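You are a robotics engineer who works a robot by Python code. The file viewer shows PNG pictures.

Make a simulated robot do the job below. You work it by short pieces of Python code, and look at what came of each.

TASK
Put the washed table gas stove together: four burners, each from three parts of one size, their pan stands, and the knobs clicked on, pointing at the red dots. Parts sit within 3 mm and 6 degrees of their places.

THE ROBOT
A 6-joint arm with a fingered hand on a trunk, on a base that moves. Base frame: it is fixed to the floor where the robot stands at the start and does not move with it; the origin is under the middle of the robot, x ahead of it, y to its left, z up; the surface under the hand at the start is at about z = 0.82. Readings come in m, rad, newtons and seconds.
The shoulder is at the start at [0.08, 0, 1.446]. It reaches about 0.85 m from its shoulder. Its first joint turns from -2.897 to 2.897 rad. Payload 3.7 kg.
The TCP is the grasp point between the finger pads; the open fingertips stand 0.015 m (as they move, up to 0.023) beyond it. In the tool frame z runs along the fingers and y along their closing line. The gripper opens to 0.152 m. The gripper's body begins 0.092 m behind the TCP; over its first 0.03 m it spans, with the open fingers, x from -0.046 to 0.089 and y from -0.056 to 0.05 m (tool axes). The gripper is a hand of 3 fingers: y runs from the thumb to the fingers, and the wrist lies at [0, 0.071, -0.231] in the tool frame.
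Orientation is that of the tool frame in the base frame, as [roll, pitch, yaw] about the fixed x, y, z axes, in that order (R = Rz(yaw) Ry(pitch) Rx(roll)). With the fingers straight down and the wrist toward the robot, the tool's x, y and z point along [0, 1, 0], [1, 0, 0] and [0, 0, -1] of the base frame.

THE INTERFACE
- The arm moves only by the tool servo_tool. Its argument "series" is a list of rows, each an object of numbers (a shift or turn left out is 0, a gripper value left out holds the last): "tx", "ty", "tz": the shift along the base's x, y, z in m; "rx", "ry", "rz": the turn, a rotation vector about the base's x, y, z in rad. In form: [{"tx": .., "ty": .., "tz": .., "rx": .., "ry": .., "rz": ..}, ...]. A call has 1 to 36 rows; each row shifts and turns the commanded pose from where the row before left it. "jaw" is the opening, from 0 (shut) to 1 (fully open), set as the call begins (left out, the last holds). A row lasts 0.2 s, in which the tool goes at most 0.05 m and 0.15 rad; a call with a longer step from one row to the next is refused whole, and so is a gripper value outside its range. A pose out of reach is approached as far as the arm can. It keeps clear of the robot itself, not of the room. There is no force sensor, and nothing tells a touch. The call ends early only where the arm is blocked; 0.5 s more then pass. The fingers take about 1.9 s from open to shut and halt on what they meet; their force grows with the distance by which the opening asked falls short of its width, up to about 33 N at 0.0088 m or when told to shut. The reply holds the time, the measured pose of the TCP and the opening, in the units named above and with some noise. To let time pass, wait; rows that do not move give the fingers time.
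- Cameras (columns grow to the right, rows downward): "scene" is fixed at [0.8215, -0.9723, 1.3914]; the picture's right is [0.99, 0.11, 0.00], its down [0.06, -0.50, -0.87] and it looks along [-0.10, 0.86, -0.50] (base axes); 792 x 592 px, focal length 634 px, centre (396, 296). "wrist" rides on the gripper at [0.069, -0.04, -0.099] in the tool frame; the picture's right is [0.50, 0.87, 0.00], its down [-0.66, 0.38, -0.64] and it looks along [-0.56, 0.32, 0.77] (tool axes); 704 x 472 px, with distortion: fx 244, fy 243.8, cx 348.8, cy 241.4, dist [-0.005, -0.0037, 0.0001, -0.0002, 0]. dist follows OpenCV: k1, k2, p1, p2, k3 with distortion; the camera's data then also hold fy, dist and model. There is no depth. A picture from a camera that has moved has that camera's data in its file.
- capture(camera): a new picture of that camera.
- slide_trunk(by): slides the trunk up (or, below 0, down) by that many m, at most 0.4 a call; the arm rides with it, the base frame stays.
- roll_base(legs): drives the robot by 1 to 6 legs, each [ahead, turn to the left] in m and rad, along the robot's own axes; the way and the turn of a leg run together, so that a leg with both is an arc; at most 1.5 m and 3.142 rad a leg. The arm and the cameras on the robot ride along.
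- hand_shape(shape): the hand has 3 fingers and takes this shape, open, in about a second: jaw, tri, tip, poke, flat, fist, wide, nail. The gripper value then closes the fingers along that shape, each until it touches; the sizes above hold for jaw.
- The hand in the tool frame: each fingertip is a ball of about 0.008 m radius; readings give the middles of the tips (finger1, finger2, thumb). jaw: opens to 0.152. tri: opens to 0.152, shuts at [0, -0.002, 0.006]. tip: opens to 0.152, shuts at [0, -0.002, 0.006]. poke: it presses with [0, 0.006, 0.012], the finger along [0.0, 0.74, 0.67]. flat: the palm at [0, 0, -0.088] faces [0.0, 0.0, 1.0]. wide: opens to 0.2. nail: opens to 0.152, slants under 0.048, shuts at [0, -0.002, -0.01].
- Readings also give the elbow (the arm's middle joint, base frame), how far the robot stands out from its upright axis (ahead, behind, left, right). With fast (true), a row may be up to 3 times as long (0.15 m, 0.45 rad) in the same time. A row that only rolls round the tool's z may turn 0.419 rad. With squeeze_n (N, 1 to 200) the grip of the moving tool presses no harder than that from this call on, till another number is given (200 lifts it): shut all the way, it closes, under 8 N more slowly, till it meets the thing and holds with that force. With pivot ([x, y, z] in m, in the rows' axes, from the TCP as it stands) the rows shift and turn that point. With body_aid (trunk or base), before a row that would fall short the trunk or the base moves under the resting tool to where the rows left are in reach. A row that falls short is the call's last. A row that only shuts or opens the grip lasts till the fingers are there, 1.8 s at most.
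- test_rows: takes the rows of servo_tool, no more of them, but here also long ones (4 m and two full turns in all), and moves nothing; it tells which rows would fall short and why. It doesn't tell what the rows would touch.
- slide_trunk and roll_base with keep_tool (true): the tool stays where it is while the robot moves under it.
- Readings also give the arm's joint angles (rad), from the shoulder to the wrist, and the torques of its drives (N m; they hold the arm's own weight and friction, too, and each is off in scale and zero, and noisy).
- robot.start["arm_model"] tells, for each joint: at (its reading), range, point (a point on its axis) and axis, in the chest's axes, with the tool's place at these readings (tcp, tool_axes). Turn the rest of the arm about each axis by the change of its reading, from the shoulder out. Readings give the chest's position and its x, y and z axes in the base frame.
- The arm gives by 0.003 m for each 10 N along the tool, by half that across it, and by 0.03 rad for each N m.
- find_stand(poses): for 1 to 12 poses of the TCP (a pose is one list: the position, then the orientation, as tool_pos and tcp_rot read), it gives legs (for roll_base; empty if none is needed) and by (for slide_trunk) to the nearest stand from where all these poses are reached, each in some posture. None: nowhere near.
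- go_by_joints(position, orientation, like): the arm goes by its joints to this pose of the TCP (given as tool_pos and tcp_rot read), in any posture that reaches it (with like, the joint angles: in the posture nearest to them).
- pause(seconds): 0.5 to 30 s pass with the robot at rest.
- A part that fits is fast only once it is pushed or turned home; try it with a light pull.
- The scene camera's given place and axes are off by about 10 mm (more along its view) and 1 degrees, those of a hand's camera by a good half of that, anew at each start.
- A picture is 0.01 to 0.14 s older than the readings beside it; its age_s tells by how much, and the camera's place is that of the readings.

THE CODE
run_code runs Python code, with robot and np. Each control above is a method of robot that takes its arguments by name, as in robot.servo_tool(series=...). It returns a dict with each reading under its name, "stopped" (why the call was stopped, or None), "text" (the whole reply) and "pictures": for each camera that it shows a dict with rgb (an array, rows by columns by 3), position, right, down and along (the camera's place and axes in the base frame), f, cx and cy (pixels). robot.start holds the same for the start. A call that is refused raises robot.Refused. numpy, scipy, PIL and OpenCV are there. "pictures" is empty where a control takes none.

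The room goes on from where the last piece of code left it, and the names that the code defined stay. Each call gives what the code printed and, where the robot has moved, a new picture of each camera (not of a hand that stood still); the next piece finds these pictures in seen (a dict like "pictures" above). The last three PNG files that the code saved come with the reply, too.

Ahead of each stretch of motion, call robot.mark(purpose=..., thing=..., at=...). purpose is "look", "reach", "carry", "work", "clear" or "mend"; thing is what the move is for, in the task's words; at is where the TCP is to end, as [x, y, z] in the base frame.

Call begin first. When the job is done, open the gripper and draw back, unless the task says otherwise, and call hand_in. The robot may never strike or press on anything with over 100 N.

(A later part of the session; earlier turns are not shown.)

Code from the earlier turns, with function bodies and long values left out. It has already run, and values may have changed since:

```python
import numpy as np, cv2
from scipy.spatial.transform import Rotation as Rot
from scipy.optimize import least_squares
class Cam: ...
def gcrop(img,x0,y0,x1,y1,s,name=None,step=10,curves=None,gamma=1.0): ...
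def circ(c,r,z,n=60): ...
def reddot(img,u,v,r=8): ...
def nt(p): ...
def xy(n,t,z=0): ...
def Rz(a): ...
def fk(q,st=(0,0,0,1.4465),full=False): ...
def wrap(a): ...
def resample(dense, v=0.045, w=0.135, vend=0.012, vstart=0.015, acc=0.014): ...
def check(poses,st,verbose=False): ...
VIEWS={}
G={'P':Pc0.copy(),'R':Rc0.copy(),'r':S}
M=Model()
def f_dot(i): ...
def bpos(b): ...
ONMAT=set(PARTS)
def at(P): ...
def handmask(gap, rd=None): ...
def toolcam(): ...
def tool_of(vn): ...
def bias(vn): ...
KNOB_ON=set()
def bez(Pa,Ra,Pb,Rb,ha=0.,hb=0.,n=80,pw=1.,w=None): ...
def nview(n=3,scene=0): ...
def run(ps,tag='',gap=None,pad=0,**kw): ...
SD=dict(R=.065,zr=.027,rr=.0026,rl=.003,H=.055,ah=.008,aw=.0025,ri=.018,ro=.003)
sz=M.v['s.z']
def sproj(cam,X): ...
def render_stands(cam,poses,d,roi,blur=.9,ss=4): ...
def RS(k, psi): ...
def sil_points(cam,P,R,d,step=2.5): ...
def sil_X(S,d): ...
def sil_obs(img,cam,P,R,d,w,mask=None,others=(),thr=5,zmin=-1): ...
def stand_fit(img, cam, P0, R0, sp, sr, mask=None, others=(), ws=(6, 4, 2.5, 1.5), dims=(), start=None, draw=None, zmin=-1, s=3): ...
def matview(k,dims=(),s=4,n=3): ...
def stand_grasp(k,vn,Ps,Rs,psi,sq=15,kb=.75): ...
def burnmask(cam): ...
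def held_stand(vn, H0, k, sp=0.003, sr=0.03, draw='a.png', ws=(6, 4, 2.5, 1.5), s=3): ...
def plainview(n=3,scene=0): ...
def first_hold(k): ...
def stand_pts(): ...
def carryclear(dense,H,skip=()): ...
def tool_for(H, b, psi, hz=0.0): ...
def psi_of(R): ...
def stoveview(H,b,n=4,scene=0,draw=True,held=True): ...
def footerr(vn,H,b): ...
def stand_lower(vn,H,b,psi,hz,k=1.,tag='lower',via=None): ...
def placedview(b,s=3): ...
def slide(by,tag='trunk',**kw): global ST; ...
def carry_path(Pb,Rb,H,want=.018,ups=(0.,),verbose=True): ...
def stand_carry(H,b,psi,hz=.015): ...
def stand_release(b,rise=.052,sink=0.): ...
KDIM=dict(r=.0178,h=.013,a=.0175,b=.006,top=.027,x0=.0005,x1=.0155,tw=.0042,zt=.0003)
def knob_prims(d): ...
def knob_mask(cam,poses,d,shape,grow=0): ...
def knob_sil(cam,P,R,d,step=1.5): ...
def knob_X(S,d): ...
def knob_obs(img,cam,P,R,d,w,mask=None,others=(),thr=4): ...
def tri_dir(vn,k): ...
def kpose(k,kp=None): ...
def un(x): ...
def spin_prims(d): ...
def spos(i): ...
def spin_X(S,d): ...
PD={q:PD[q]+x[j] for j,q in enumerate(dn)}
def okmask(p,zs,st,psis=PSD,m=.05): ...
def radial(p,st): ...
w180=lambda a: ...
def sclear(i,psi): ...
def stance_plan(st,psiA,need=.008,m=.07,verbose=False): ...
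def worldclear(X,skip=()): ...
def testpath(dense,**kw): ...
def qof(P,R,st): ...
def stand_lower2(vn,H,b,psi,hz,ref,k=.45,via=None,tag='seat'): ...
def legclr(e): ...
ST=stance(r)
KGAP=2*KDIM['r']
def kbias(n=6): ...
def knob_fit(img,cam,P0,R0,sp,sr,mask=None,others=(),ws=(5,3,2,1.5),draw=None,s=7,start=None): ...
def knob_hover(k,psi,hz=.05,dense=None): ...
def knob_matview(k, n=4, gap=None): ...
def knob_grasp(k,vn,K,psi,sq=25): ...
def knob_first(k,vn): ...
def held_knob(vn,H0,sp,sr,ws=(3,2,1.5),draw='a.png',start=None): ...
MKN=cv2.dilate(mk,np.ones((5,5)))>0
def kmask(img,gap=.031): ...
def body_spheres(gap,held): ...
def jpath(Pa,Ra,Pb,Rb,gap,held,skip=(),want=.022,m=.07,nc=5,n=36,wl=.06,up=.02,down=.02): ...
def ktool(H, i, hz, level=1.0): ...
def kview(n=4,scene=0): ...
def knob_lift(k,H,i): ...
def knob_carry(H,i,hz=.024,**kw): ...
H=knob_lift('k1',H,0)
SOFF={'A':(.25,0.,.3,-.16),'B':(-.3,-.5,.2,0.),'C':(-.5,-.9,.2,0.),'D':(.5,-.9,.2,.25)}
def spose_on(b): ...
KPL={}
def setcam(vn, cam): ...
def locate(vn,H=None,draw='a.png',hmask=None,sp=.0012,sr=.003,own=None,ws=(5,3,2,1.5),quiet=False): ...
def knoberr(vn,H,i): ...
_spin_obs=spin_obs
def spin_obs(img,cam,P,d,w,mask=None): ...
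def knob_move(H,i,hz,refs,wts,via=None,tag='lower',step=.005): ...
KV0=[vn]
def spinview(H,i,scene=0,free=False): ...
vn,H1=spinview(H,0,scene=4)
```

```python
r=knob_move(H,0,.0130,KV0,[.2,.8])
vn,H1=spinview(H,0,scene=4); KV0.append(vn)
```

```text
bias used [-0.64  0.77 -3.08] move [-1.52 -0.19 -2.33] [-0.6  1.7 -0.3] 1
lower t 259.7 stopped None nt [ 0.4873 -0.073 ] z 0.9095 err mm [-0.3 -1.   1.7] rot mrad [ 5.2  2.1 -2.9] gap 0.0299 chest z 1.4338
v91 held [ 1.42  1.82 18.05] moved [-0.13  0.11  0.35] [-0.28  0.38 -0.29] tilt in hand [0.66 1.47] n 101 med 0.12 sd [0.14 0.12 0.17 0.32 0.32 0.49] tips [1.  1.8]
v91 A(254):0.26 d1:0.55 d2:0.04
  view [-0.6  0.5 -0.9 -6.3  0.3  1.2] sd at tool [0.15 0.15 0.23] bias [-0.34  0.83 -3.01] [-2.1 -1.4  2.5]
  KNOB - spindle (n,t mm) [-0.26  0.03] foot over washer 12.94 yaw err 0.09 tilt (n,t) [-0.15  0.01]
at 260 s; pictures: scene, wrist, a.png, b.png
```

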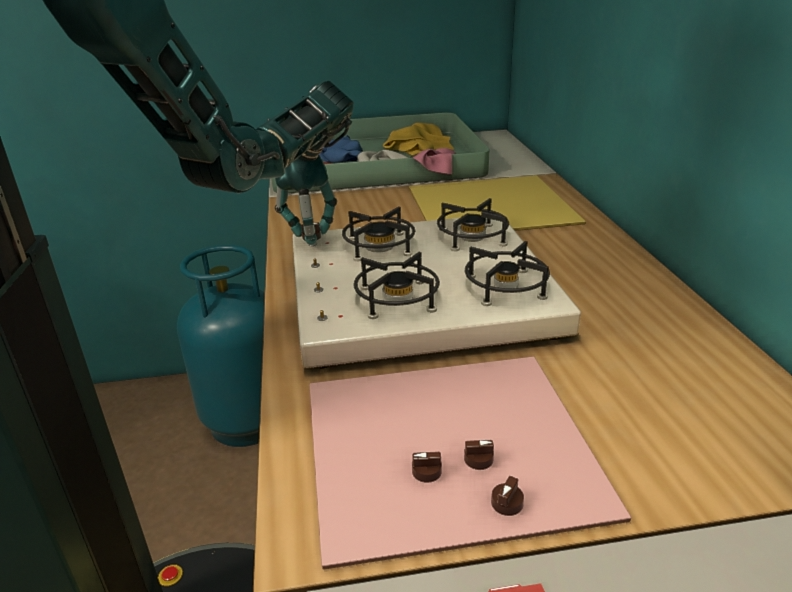

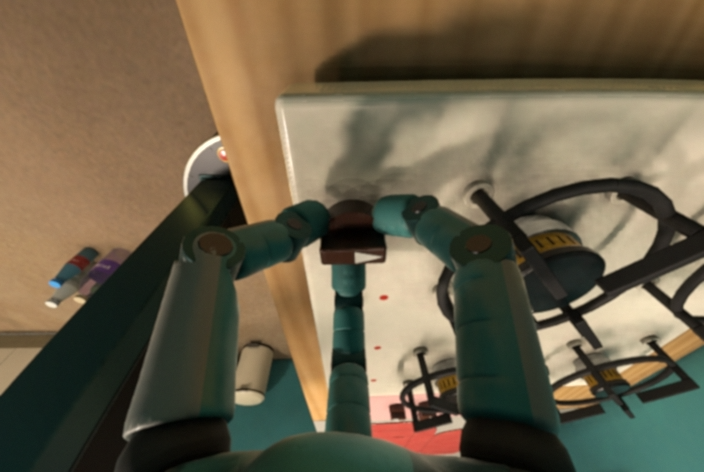

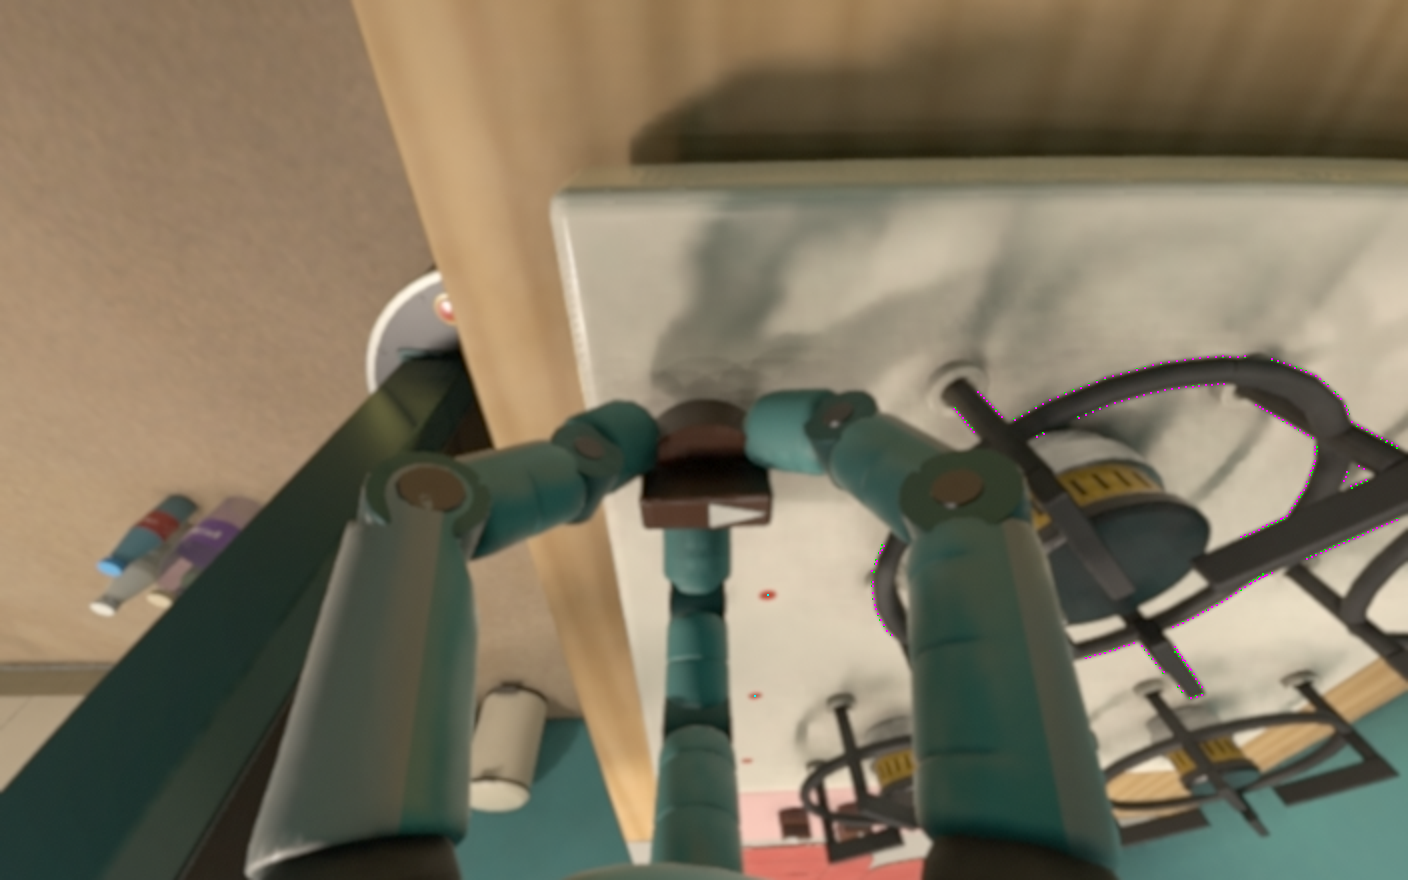

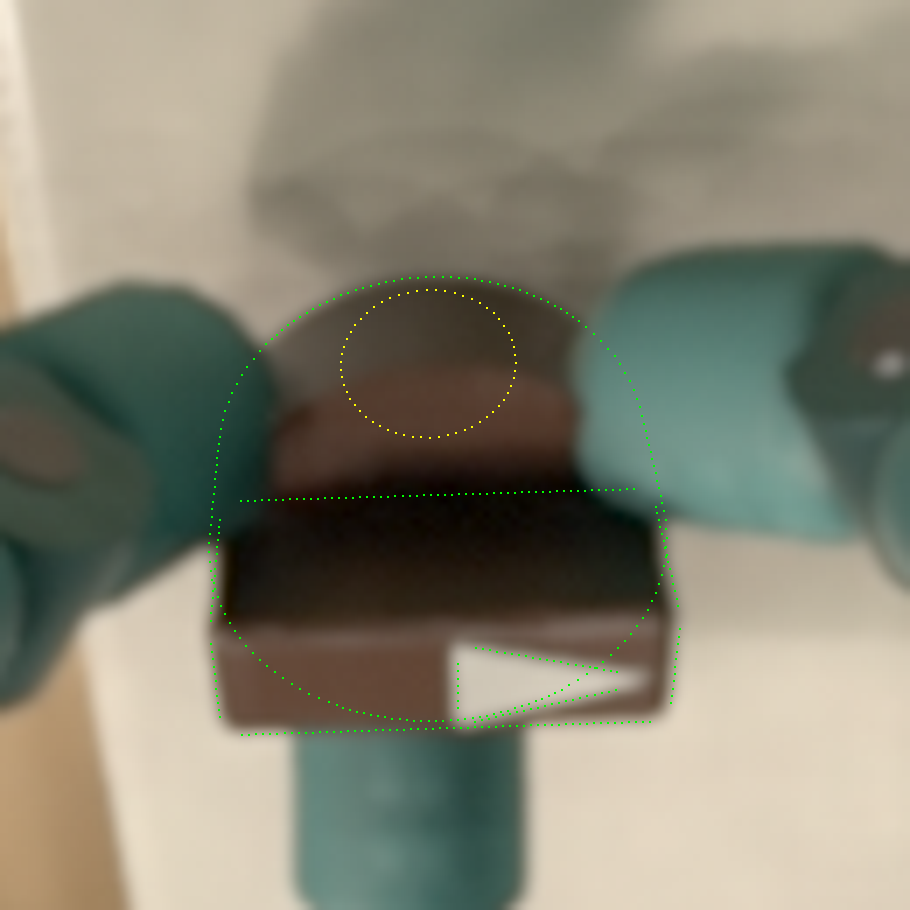

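```python
def fz(r0,r1):
    # vertical force on the tool from the change of the drive torques (N, + = pushed up)
    q=np.array(r1['joint angles'])[[0,1,3,4,5,6]]; J=np.array([(fk(q+1e-4*e,ST)[0]-fk(q-1e-4*e,ST)[0])/2e-4 for e in np.eye(6)])
    dt=(np.array(r1['joint torques'])-np.array(r0['joint torques']))[[0,1,3,4,5,6]]
    return -np.linalg.lstsq(J,dt,rcond=None)[0],dt
R0_=G['r']
robot.mark(purpose='work',thing='knob',at=at(ktool(H,0,0)[0]))
r=knob_move(H,0,.007,KV0,[.1,.3,.6],tag='onto')
print('force',*[a.round(1) for a in fz(R0_,G['r'])])
vn,H1=spinview(H,0,scene=4,free=True); knoberr(vn,H,0)
```

```text
bias used [-0.42  0.81 -3.03] move [ 0.22  0.04 -5.95] [-0.4  1.5 -0.9] 2
onto t 260.6 stopped None nt [ 0.4873 -0.071 ] z 0.9045 err mm [-1.2  0.8  2.6] rot mrad [ 5.5  0.6 -2. ] gap 0.0294 chest z 1.4338
force [-0.1  0.1  0.3] [ 0.1 -0.2 -0.1 -0.  -0.  -0. ]
v92 held [ 1.59  2.08 18.33] moved [0.04 0.37 0.63] [-0.68  1.32 -1.22] tilt in hand [-0.26  1.06] n 100 med 0.10 sd [0.22 0.21 0.24 0.56 0.49 0.65] tips [1.  1.8]
v92 A(256):0.28 d1:0.50 d2:0.05
  view [-2.1 -1.2 -0.7 -4.4  0.6  0.5] sd at tool [0.16 0.15 0.22] bias [-0.14  0.18 -3.72] [-2.4  0.4  2. ]
  KNOB - spindle (n,t mm) [0.34 0.53] foot over washer 7.08 yaw err 1.31 tilt (n,t) [-1.41 -0.75]
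  KNOB - spindle (n,t mm) [-0.03  0.69] foot over washer 7.70 yaw err 0.07 tilt (n,t) [-0.16  0.02]
at 261 s; pictures: scene, wrist, a.png, b.png
```

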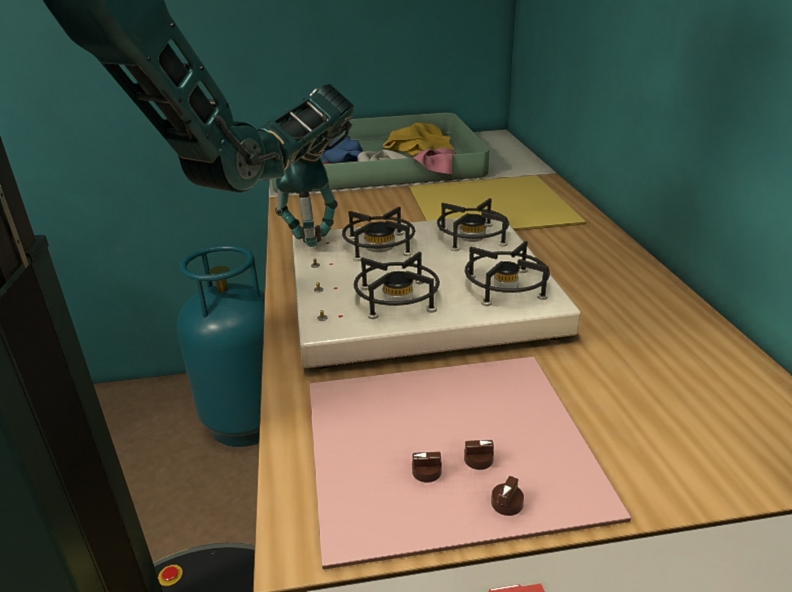

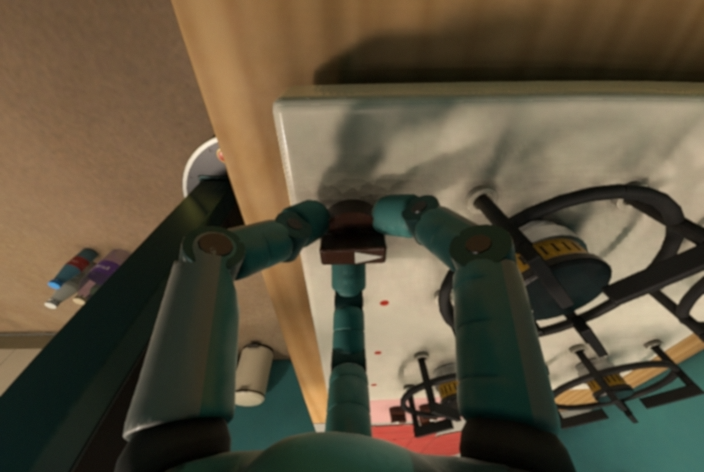

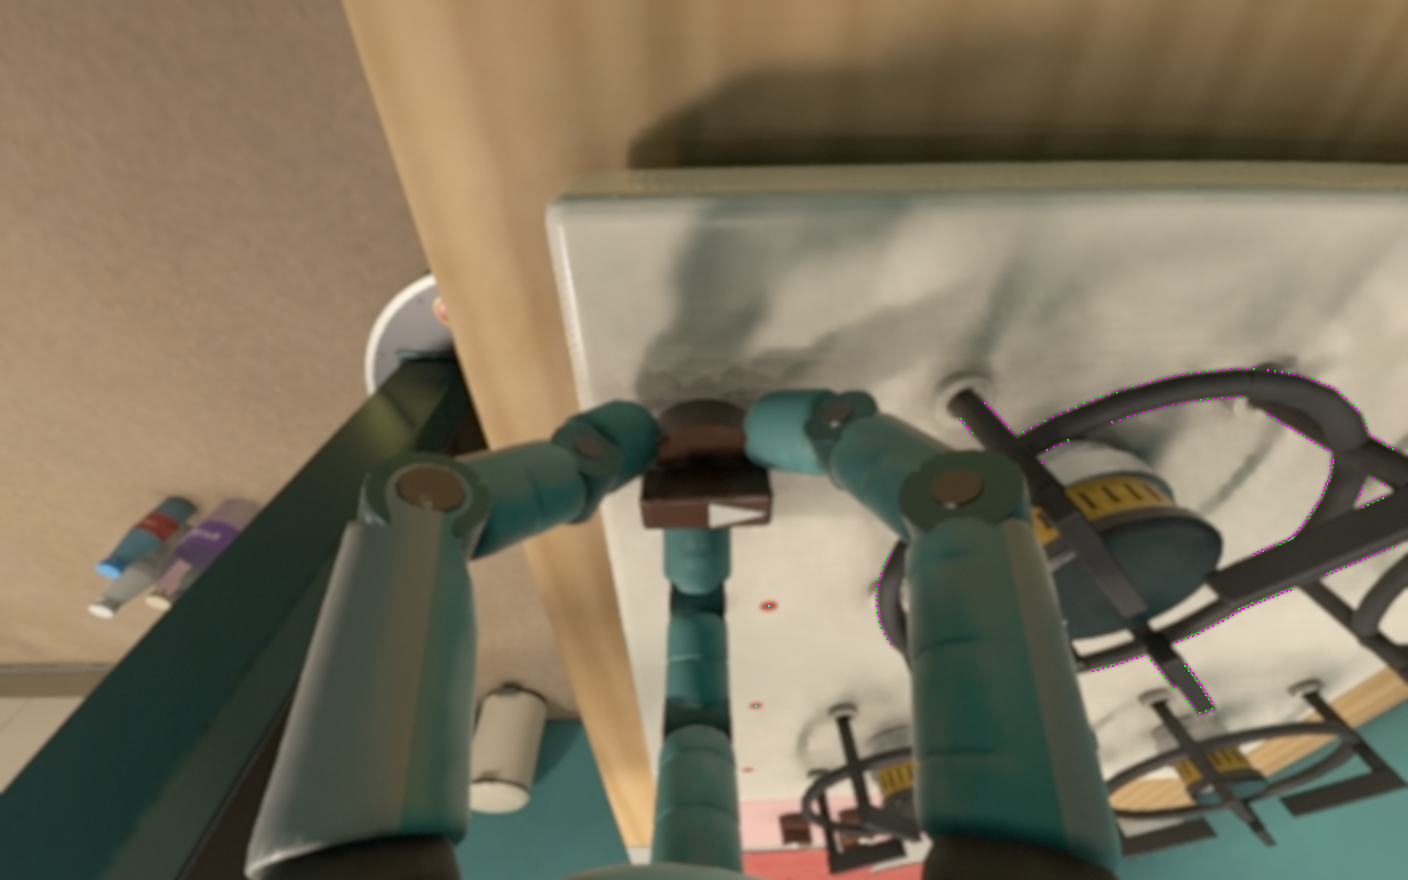

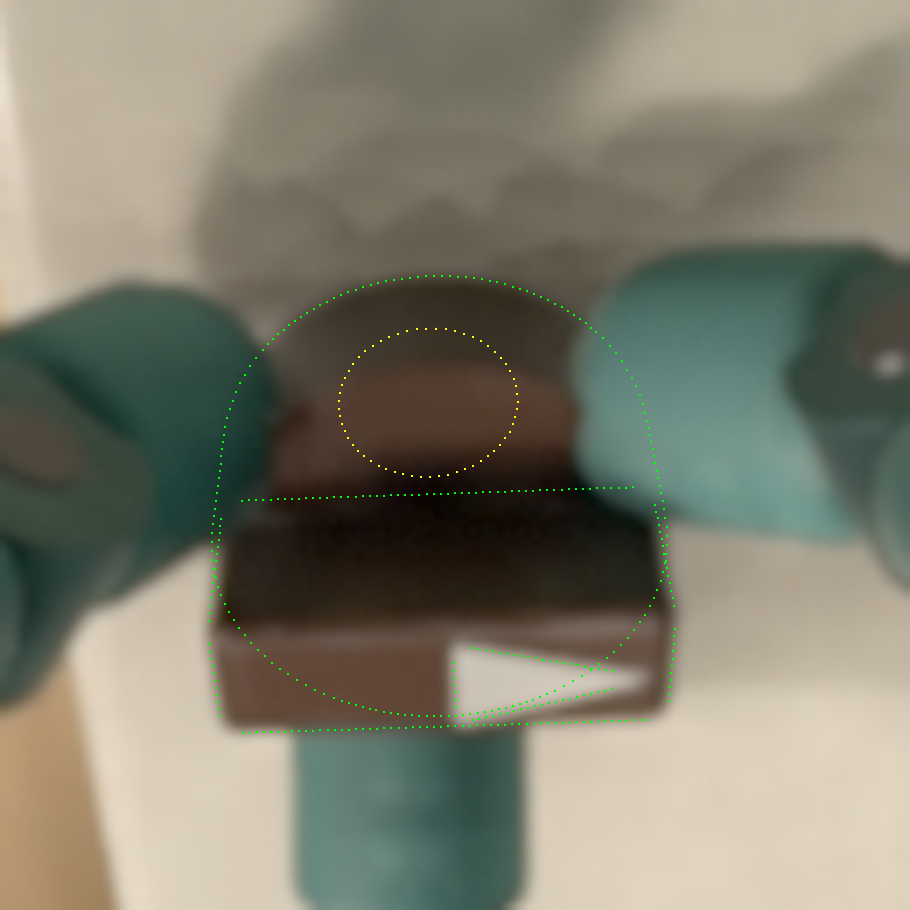

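```python
def push(dz,tag='push',step=.003):
    m=max(int(np.ceil(abs(dz)/step)),1); P_=G['P'].copy(); r=run([(P_+[0,0,dz*(j+1)/m],G['R'].copy()) for j in range(m)],tag)
    print('   force',*[a.round(1) for a in fz(R0_,G['r'])],r['fingertips']); return r
r=push(-.0077)
vn,H1=spinview(H,0,scene=4,free=True); knoberr(vn,H,0)
```

```text
push t 261.7 stopped None nt [ 0.4878 -0.0715] z 0.8981 err mm [-0.5  0.5  3.9] rot mrad [ 5.5  0.6 -2. ] gap 0.0297 chest z 1.4338
   force [-0.9 -0.   2.3] [ 0.5 -0.9 -0.5 -0.2  0.1 -0. ] [[0.0203, 0.0123, 0.0056], [-0.019, 0.0106, 0.0048], [-0.0001, -0.02, 0.0052]]
v93 held [ 1.52  2.08 18.15] moved [-0.03  0.37  0.46] [-0.75  1.   -1.02] tilt in hand [0.05 0.99] n 105 med 0.13 sd [0.23 0.24 0.24 0.62 0.52 0.71] tips [1.1 1.9]
v93 A(227):0.26 d1:0.51 d2:0.01
  view [-1.   0.1 -1.5 -6.1  1.1  0.7] sd at tool [0.17 0.15 0.21] bias [-0.16  0.04 -4.2 ] [-3.4  0.1  1.3]
  KNOB - spindle (n,t mm) [0.34 0.62] foot over washer 0.03 yaw err 1.14 tilt (n,t) [-1.31 -0.5 ]
  KNOB - spindle (n,t mm) [0.03 0.83] foot over washer 0.47 yaw err 0.10 tilt (n,t) [-0.17 -0.04]
at 262 s; pictures: scene, wrist, a.png, b.png
```

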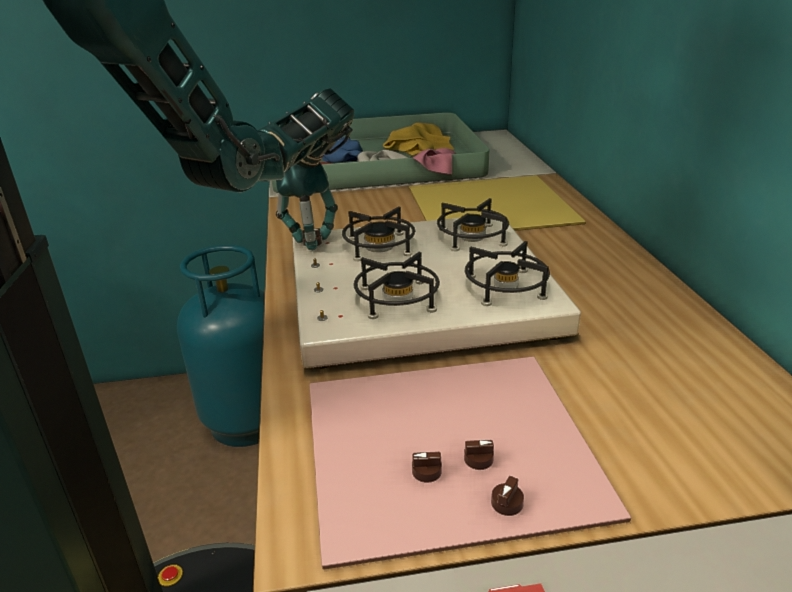

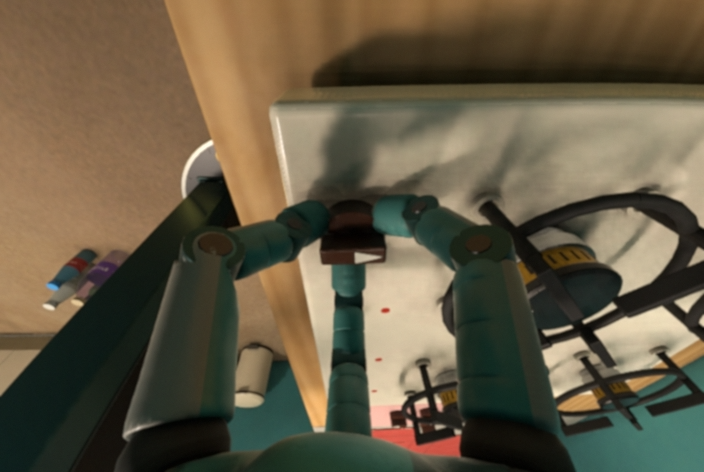

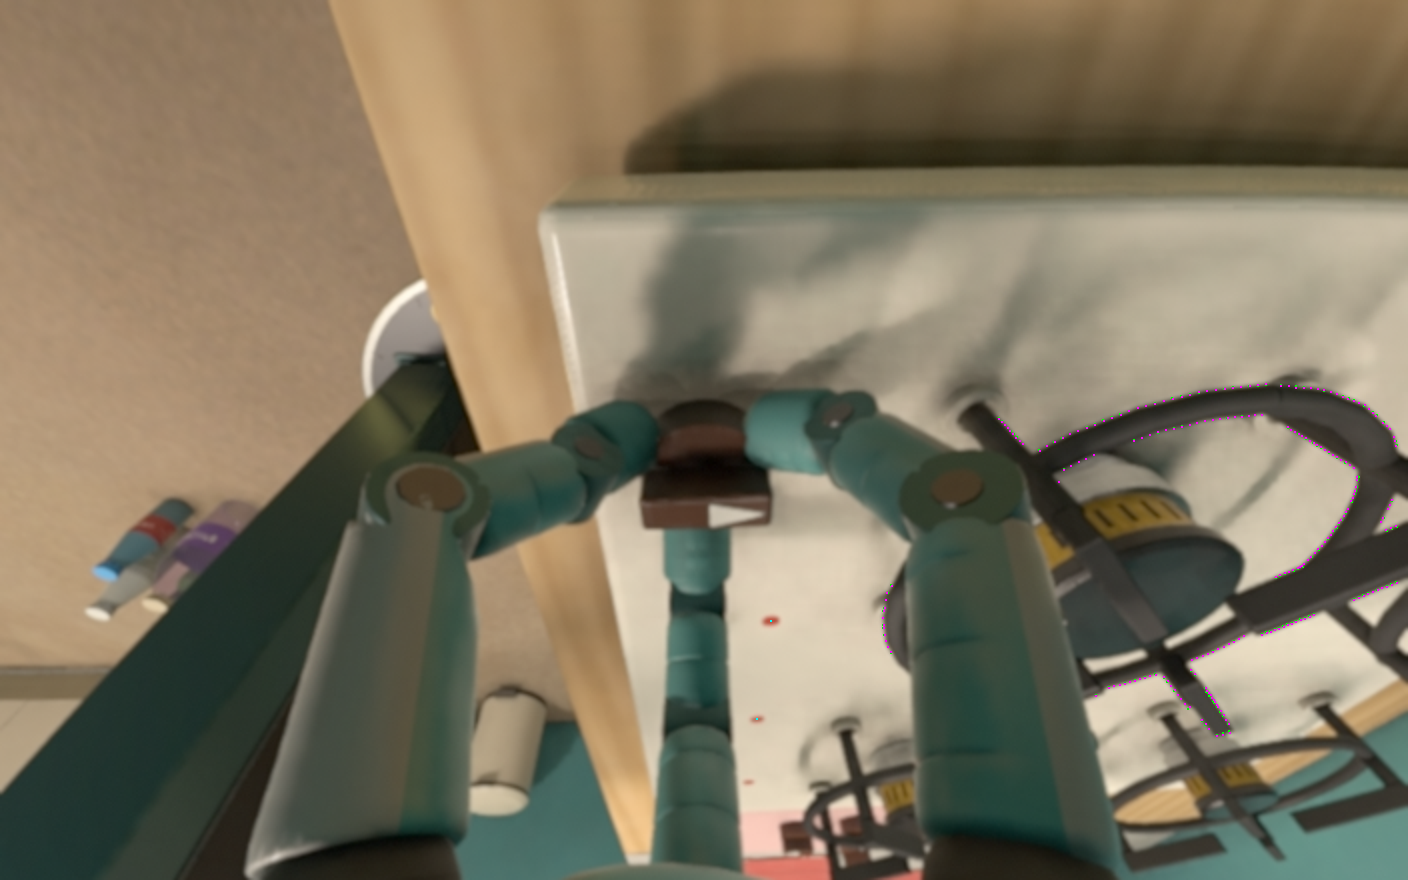

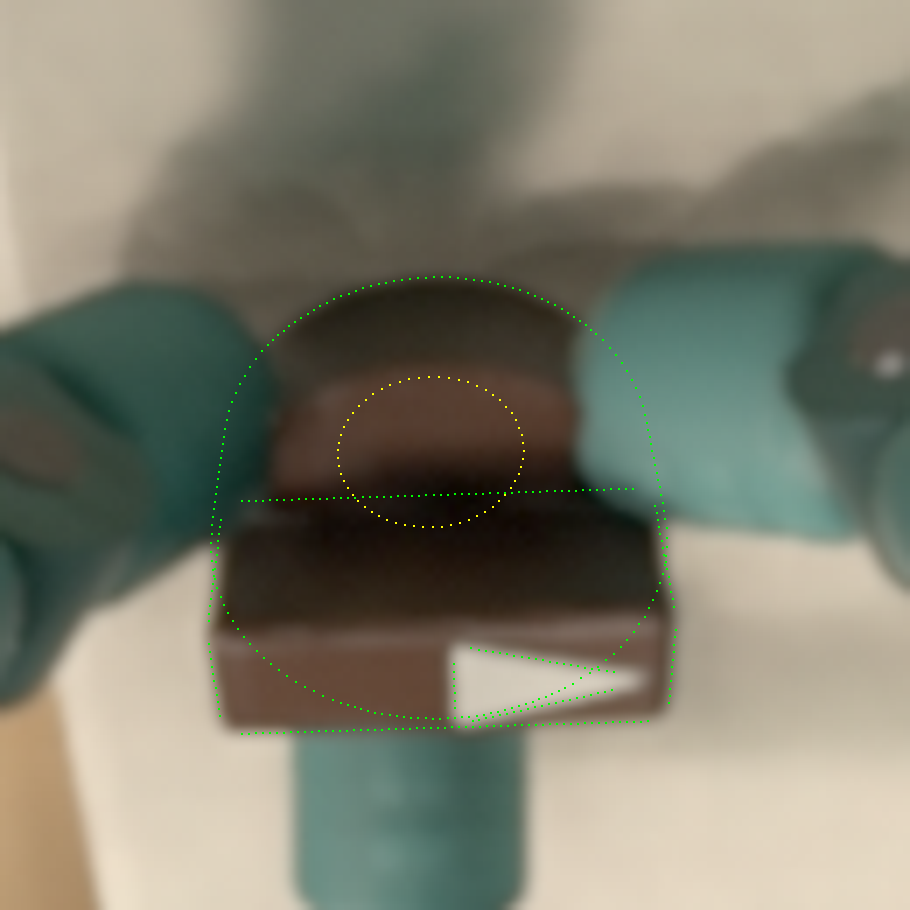

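```python
ZC=G['P'][2]+.0006
r=push(-.0045,step=.0025)
vn,H1=spinview(H,0,scene=4,free=True); knoberr(vn,H,0)
```

```text
push t 262.6 stopped None nt [ 0.4878 -0.0723] z 0.8973 err mm [-0.3 -0.3  7.6] rot mrad [ 8.9  1.9 -2.9] gap 0.031 chest z 1.4342
   force [ 0.7 -2.9  9.8] [-0.7 -2.5 -2.5 -0.6  0.4 -0.1] [[0.0203, 0.0123, 0.0056], [-0.019, 0.0106, 0.0048], [-0.0001, -0.02, 0.0052]]
v94 held [ 1.51  2.02 17.22] moved [-0.04  0.31 -0.47] [ 0.12  0.29 -1.44] tilt in hand [0.79 1.85] n 105 med 0.10 sd [0.22 0.23 0.22 0.55 0.51 0.63] tips [1.1 1.9]
v94 A(214):0.29 d1:0.53 d2:0.02
  view [-1.  -0.2 -1.2 -5.8 -0.8  0.5] sd at tool [0.17 0.15 0.21] bias [ 0.08  0.53 -7.1 ] [-3.7 -1.4  2.4]
  KNOB - spindle (n,t mm) [-0.13  0.25] foot over washer -0.65 yaw err 1.49 tilt (n,t) [-0.13 -0.34]
  KNOB - spindle (n,t mm) [-0.36  0.45] foot over washer -1.13 yaw err 0.04 tilt (n,t) [-0.09 -0.08]
at 263 s; pictures: scene, wrist, a.png, b.png
```

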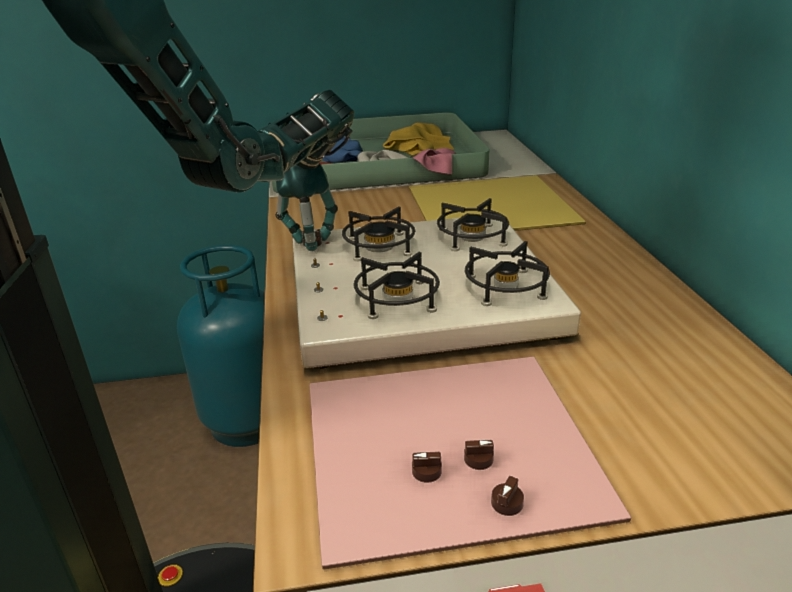

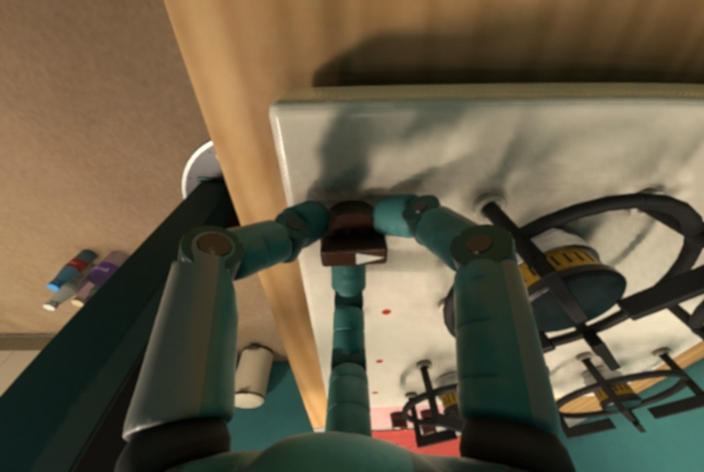

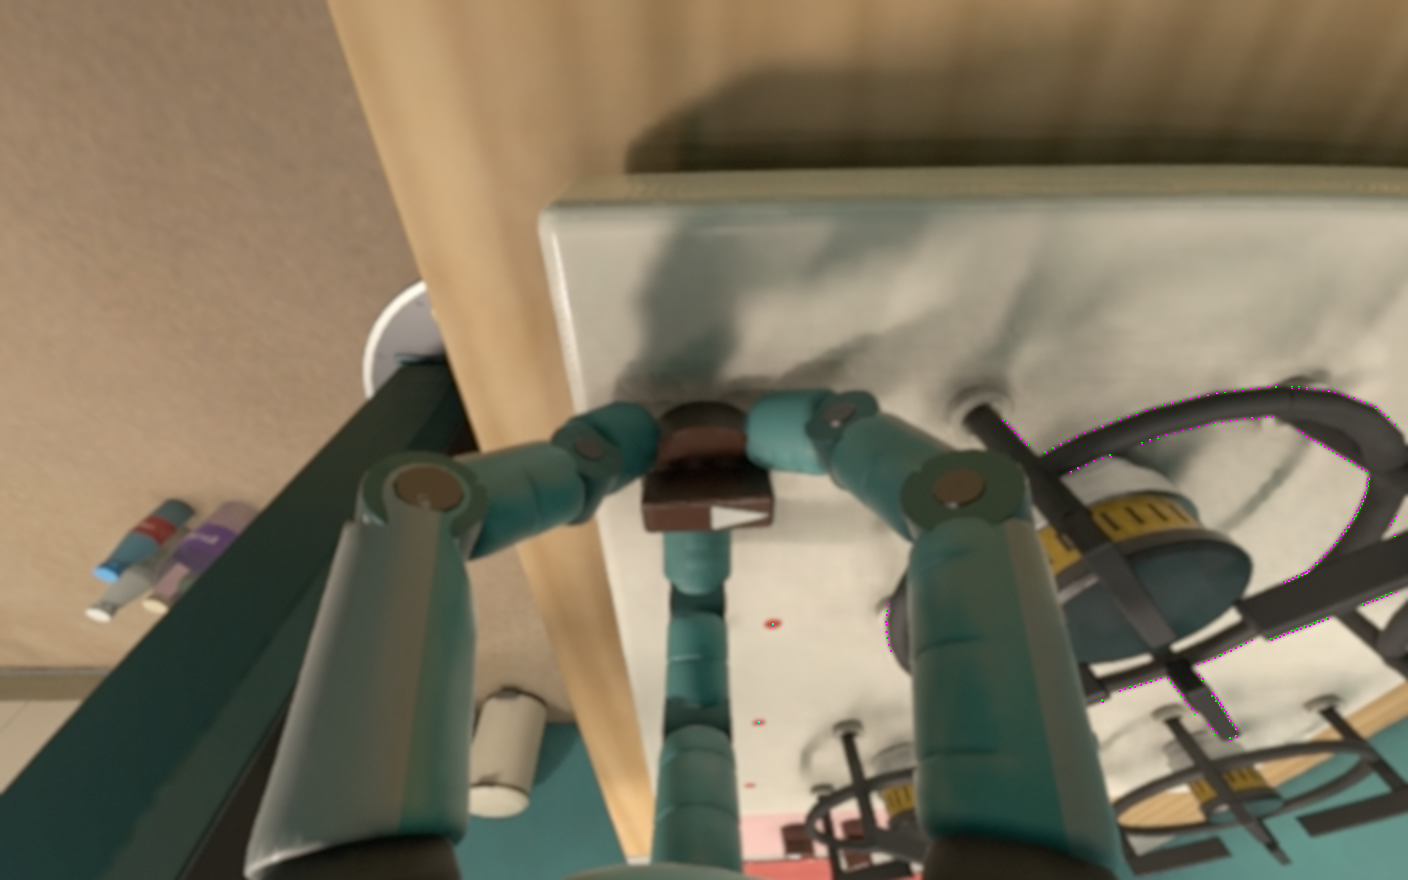

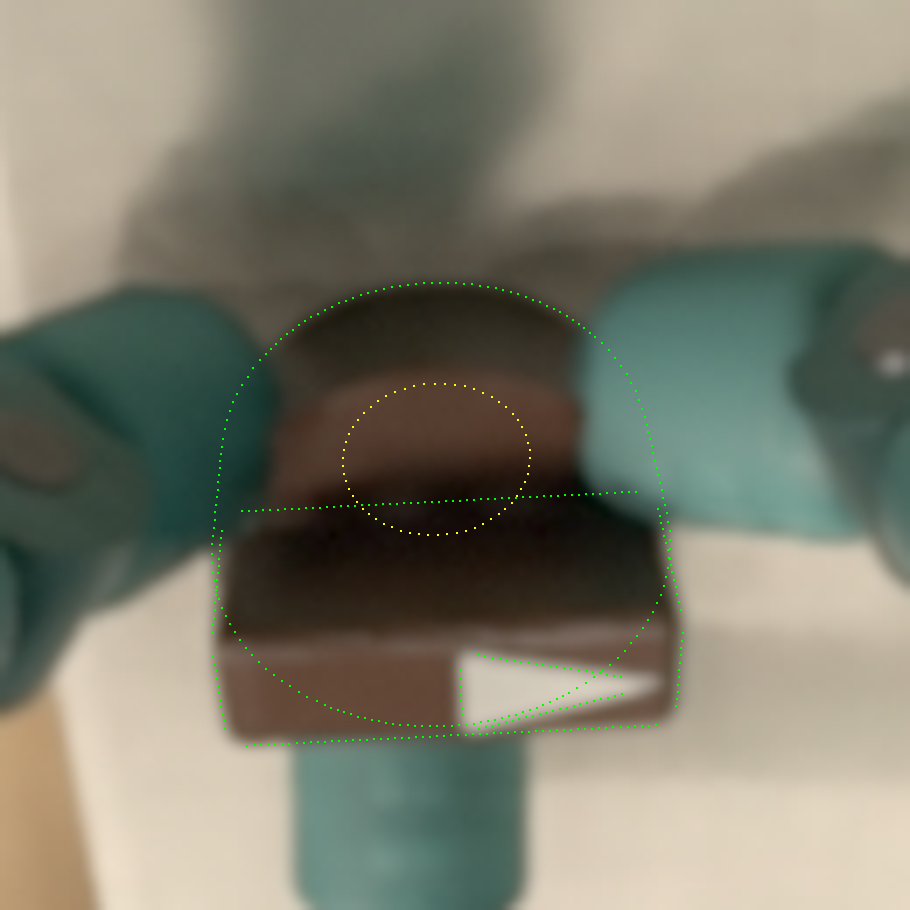

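```python
r=push(.0038+.003,tag='pull',step=.0035)
vn,H1=spinview(H,0,scene=4,free=True)
```

```text
pull t 263.5 stopped None nt [ 0.4879 -0.0726] z 0.8962 err mm [-0.1 -0.5 -0.3] rot mrad [ 5.   2.7 -4.9] gap 0.0304 chest z 1.4336
   force [ 1.4  2.6 -2.9] [-0.4 -0.1 -0.3  0.3 -0.8  0.3] [[0.0203, 0.0123, 0.0056], [-0.019, 0.0106, 0.0048], [-0.0001, -0.02, 0.0052]]
v95 held [ 1.75  2.02 18.13] moved [0.19 0.31 0.43] [ 0.09  0.54 -1.17] tilt in hand [0.53 1.82] n 100 med 0.11 sd [0.23 0.22 0.24 0.54 0.52 0.63] tips [1.1 1.9]
v95 A(218):0.25 d1:0.59 d2:0.04
  view [-0.5 -1.6 -0.4 -4.5  1.8  2.4] sd at tool [0.17 0.16 0.21] bias [-0.02  0.74 -0.86] [-1.3 -0.3  2.8]
  KNOB - spindle (n,t mm) [0.06 0.18] foot over washer -0.98 yaw err 1.20 tilt (n,t) [-0.3 -0.4]
at 263 s; pictures: scene, wrist, a.png, b.png
```

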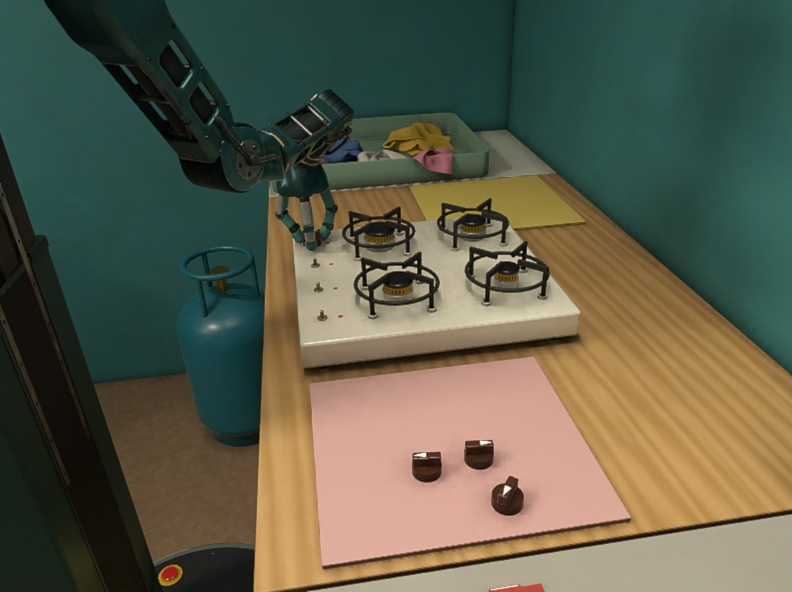

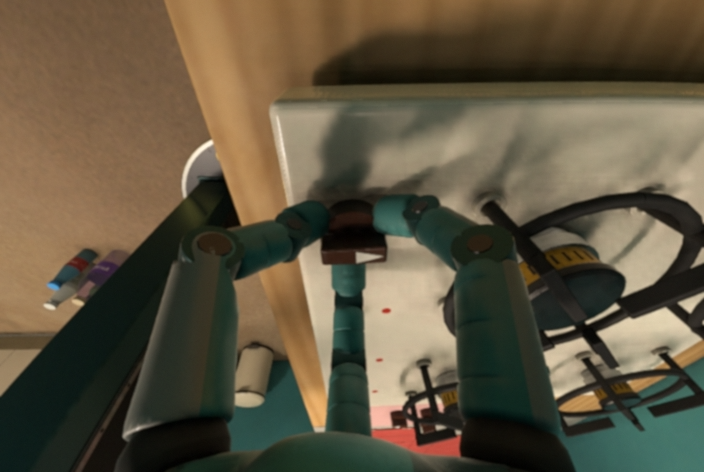

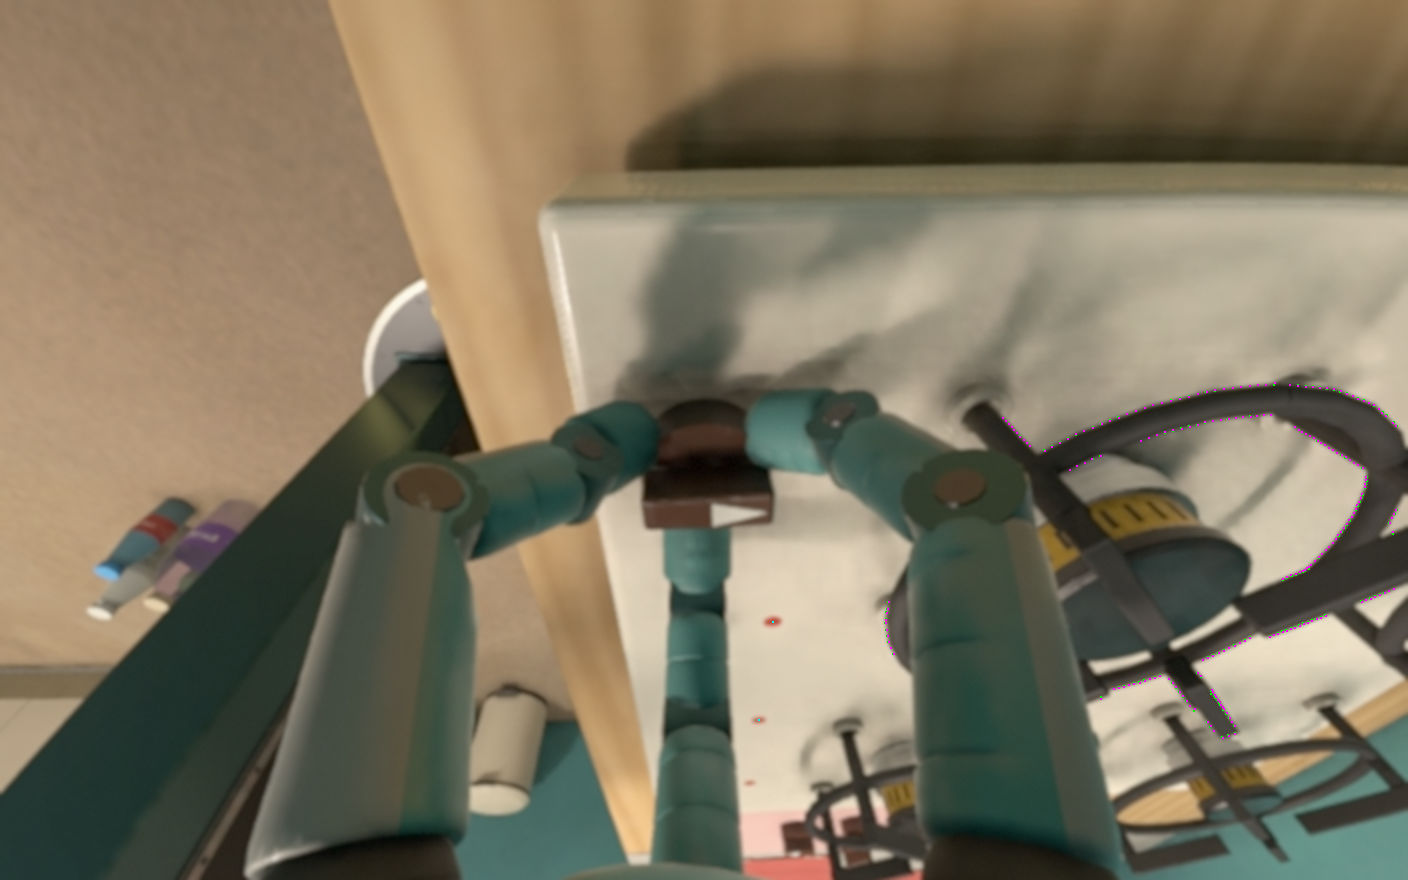

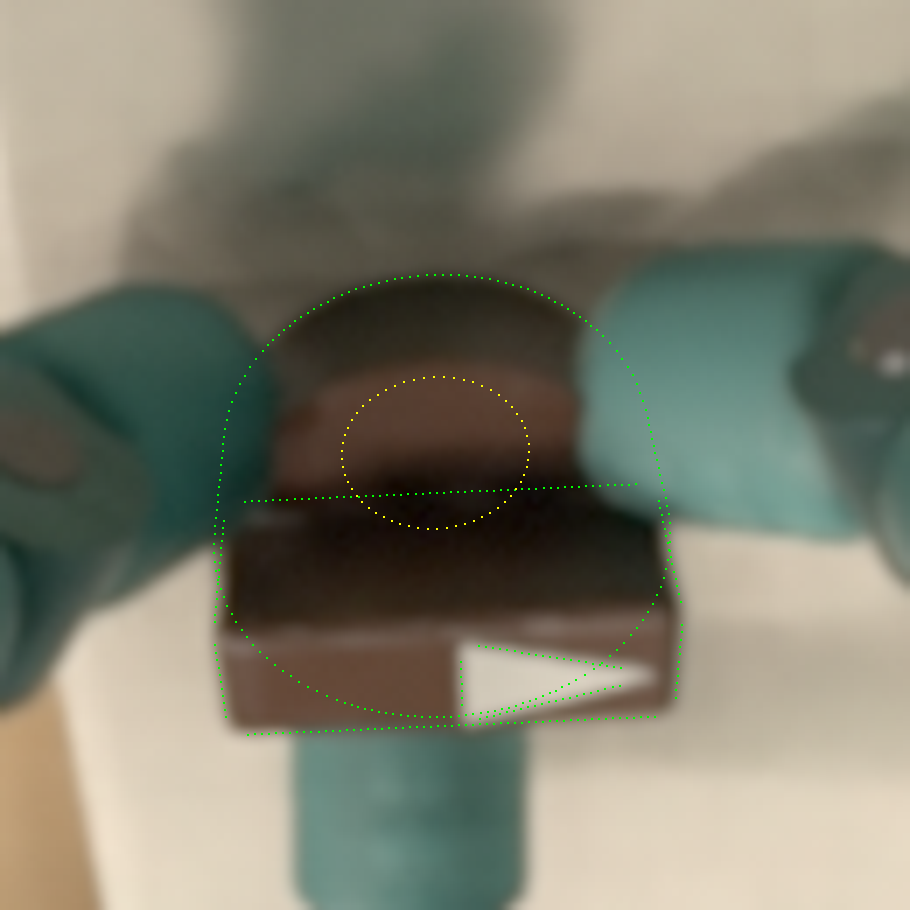

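```python
def knob_release(i,rise=.032,back=.002):
    P0=G['P']-[0,0,back]; Pu=P0+[0,0,rise]; robot.mark(purpose='clear',thing='knob',at=at(Pu))
    ps=[(P0.copy(),G['R'].copy())]*3+[(P0+[0,0,rise*f],G['R'].copy()) for f in (.12,.45,1.)]
    print(check(ps,ST)); r=run(ps,'release',gap=KGAP+.014); print(r['fingertips']); KNOB_ON.add(i); return r
def knob_placed(i):
    vn=nview(5,0); p=VIEWS[vn]; p['mask']=handmask(G['r']['finger_gap'])|MKN
    P0,R0=spos(i)+[0,0,.001],Rz(M.v['s.a']); KPL[i]=(P0,R0); cam=locate(vn,draw='b.png')
    P,R,inf=knob_fit(p['f32'],cam,P0,R0,[.003,.003,.003],[.02,.02,.1],p['mask'],draw='a.png'); KPL[i]=(P,R)
    print('knob',i,'off (n,t)',(nt(P-spos(i))*1e3).round(2),'foot over stove %.2f'%((P[2]-sz)*1e3),'yaw %.2f'%np.degrees(wrap(np.arctan2(R[1,0],R[0,0])-M.v['s.a'])),'tilt',np.degrees(nt(R[:,2])).round(1),'n',inf['n'],'med %.2f'%inf['med']); return vn
r=knob_release(0)
vn=knob_placed(0)
```

```text
(np.float64(0.207), np.float64(0.535))
release t 265.2 stopped None nt [ 0.4861 -0.0725] z 0.9309 err mm [-1.9 -1.   4.4] rot mrad [ 7.7  1.1 -1.9] gap 0.0492 chest z 1.434
[[0.0292, 0.0169, 0.0059], [-0.0278, 0.0159, 0.0057], [0.0002, -0.0322, 0.0059]]
v96 A(184):0.19 d1:0.43 d2:0.07
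  view [-0.3  0.3  0.  -5.7  1.2  1.5] sd at tool [0.15 0.18 0.28] bias [ 0.86  0.52 -4.4 ] [-3.5  0.5  1.6]
knob 0 off (n,t) [-0.06  0.08] foot over stove 0.97 yaw 1.08 tilt [-0.1 -0.3] n 94 med 0.12
at 265 s; pictures: scene, wrist, b.png, a.png
```

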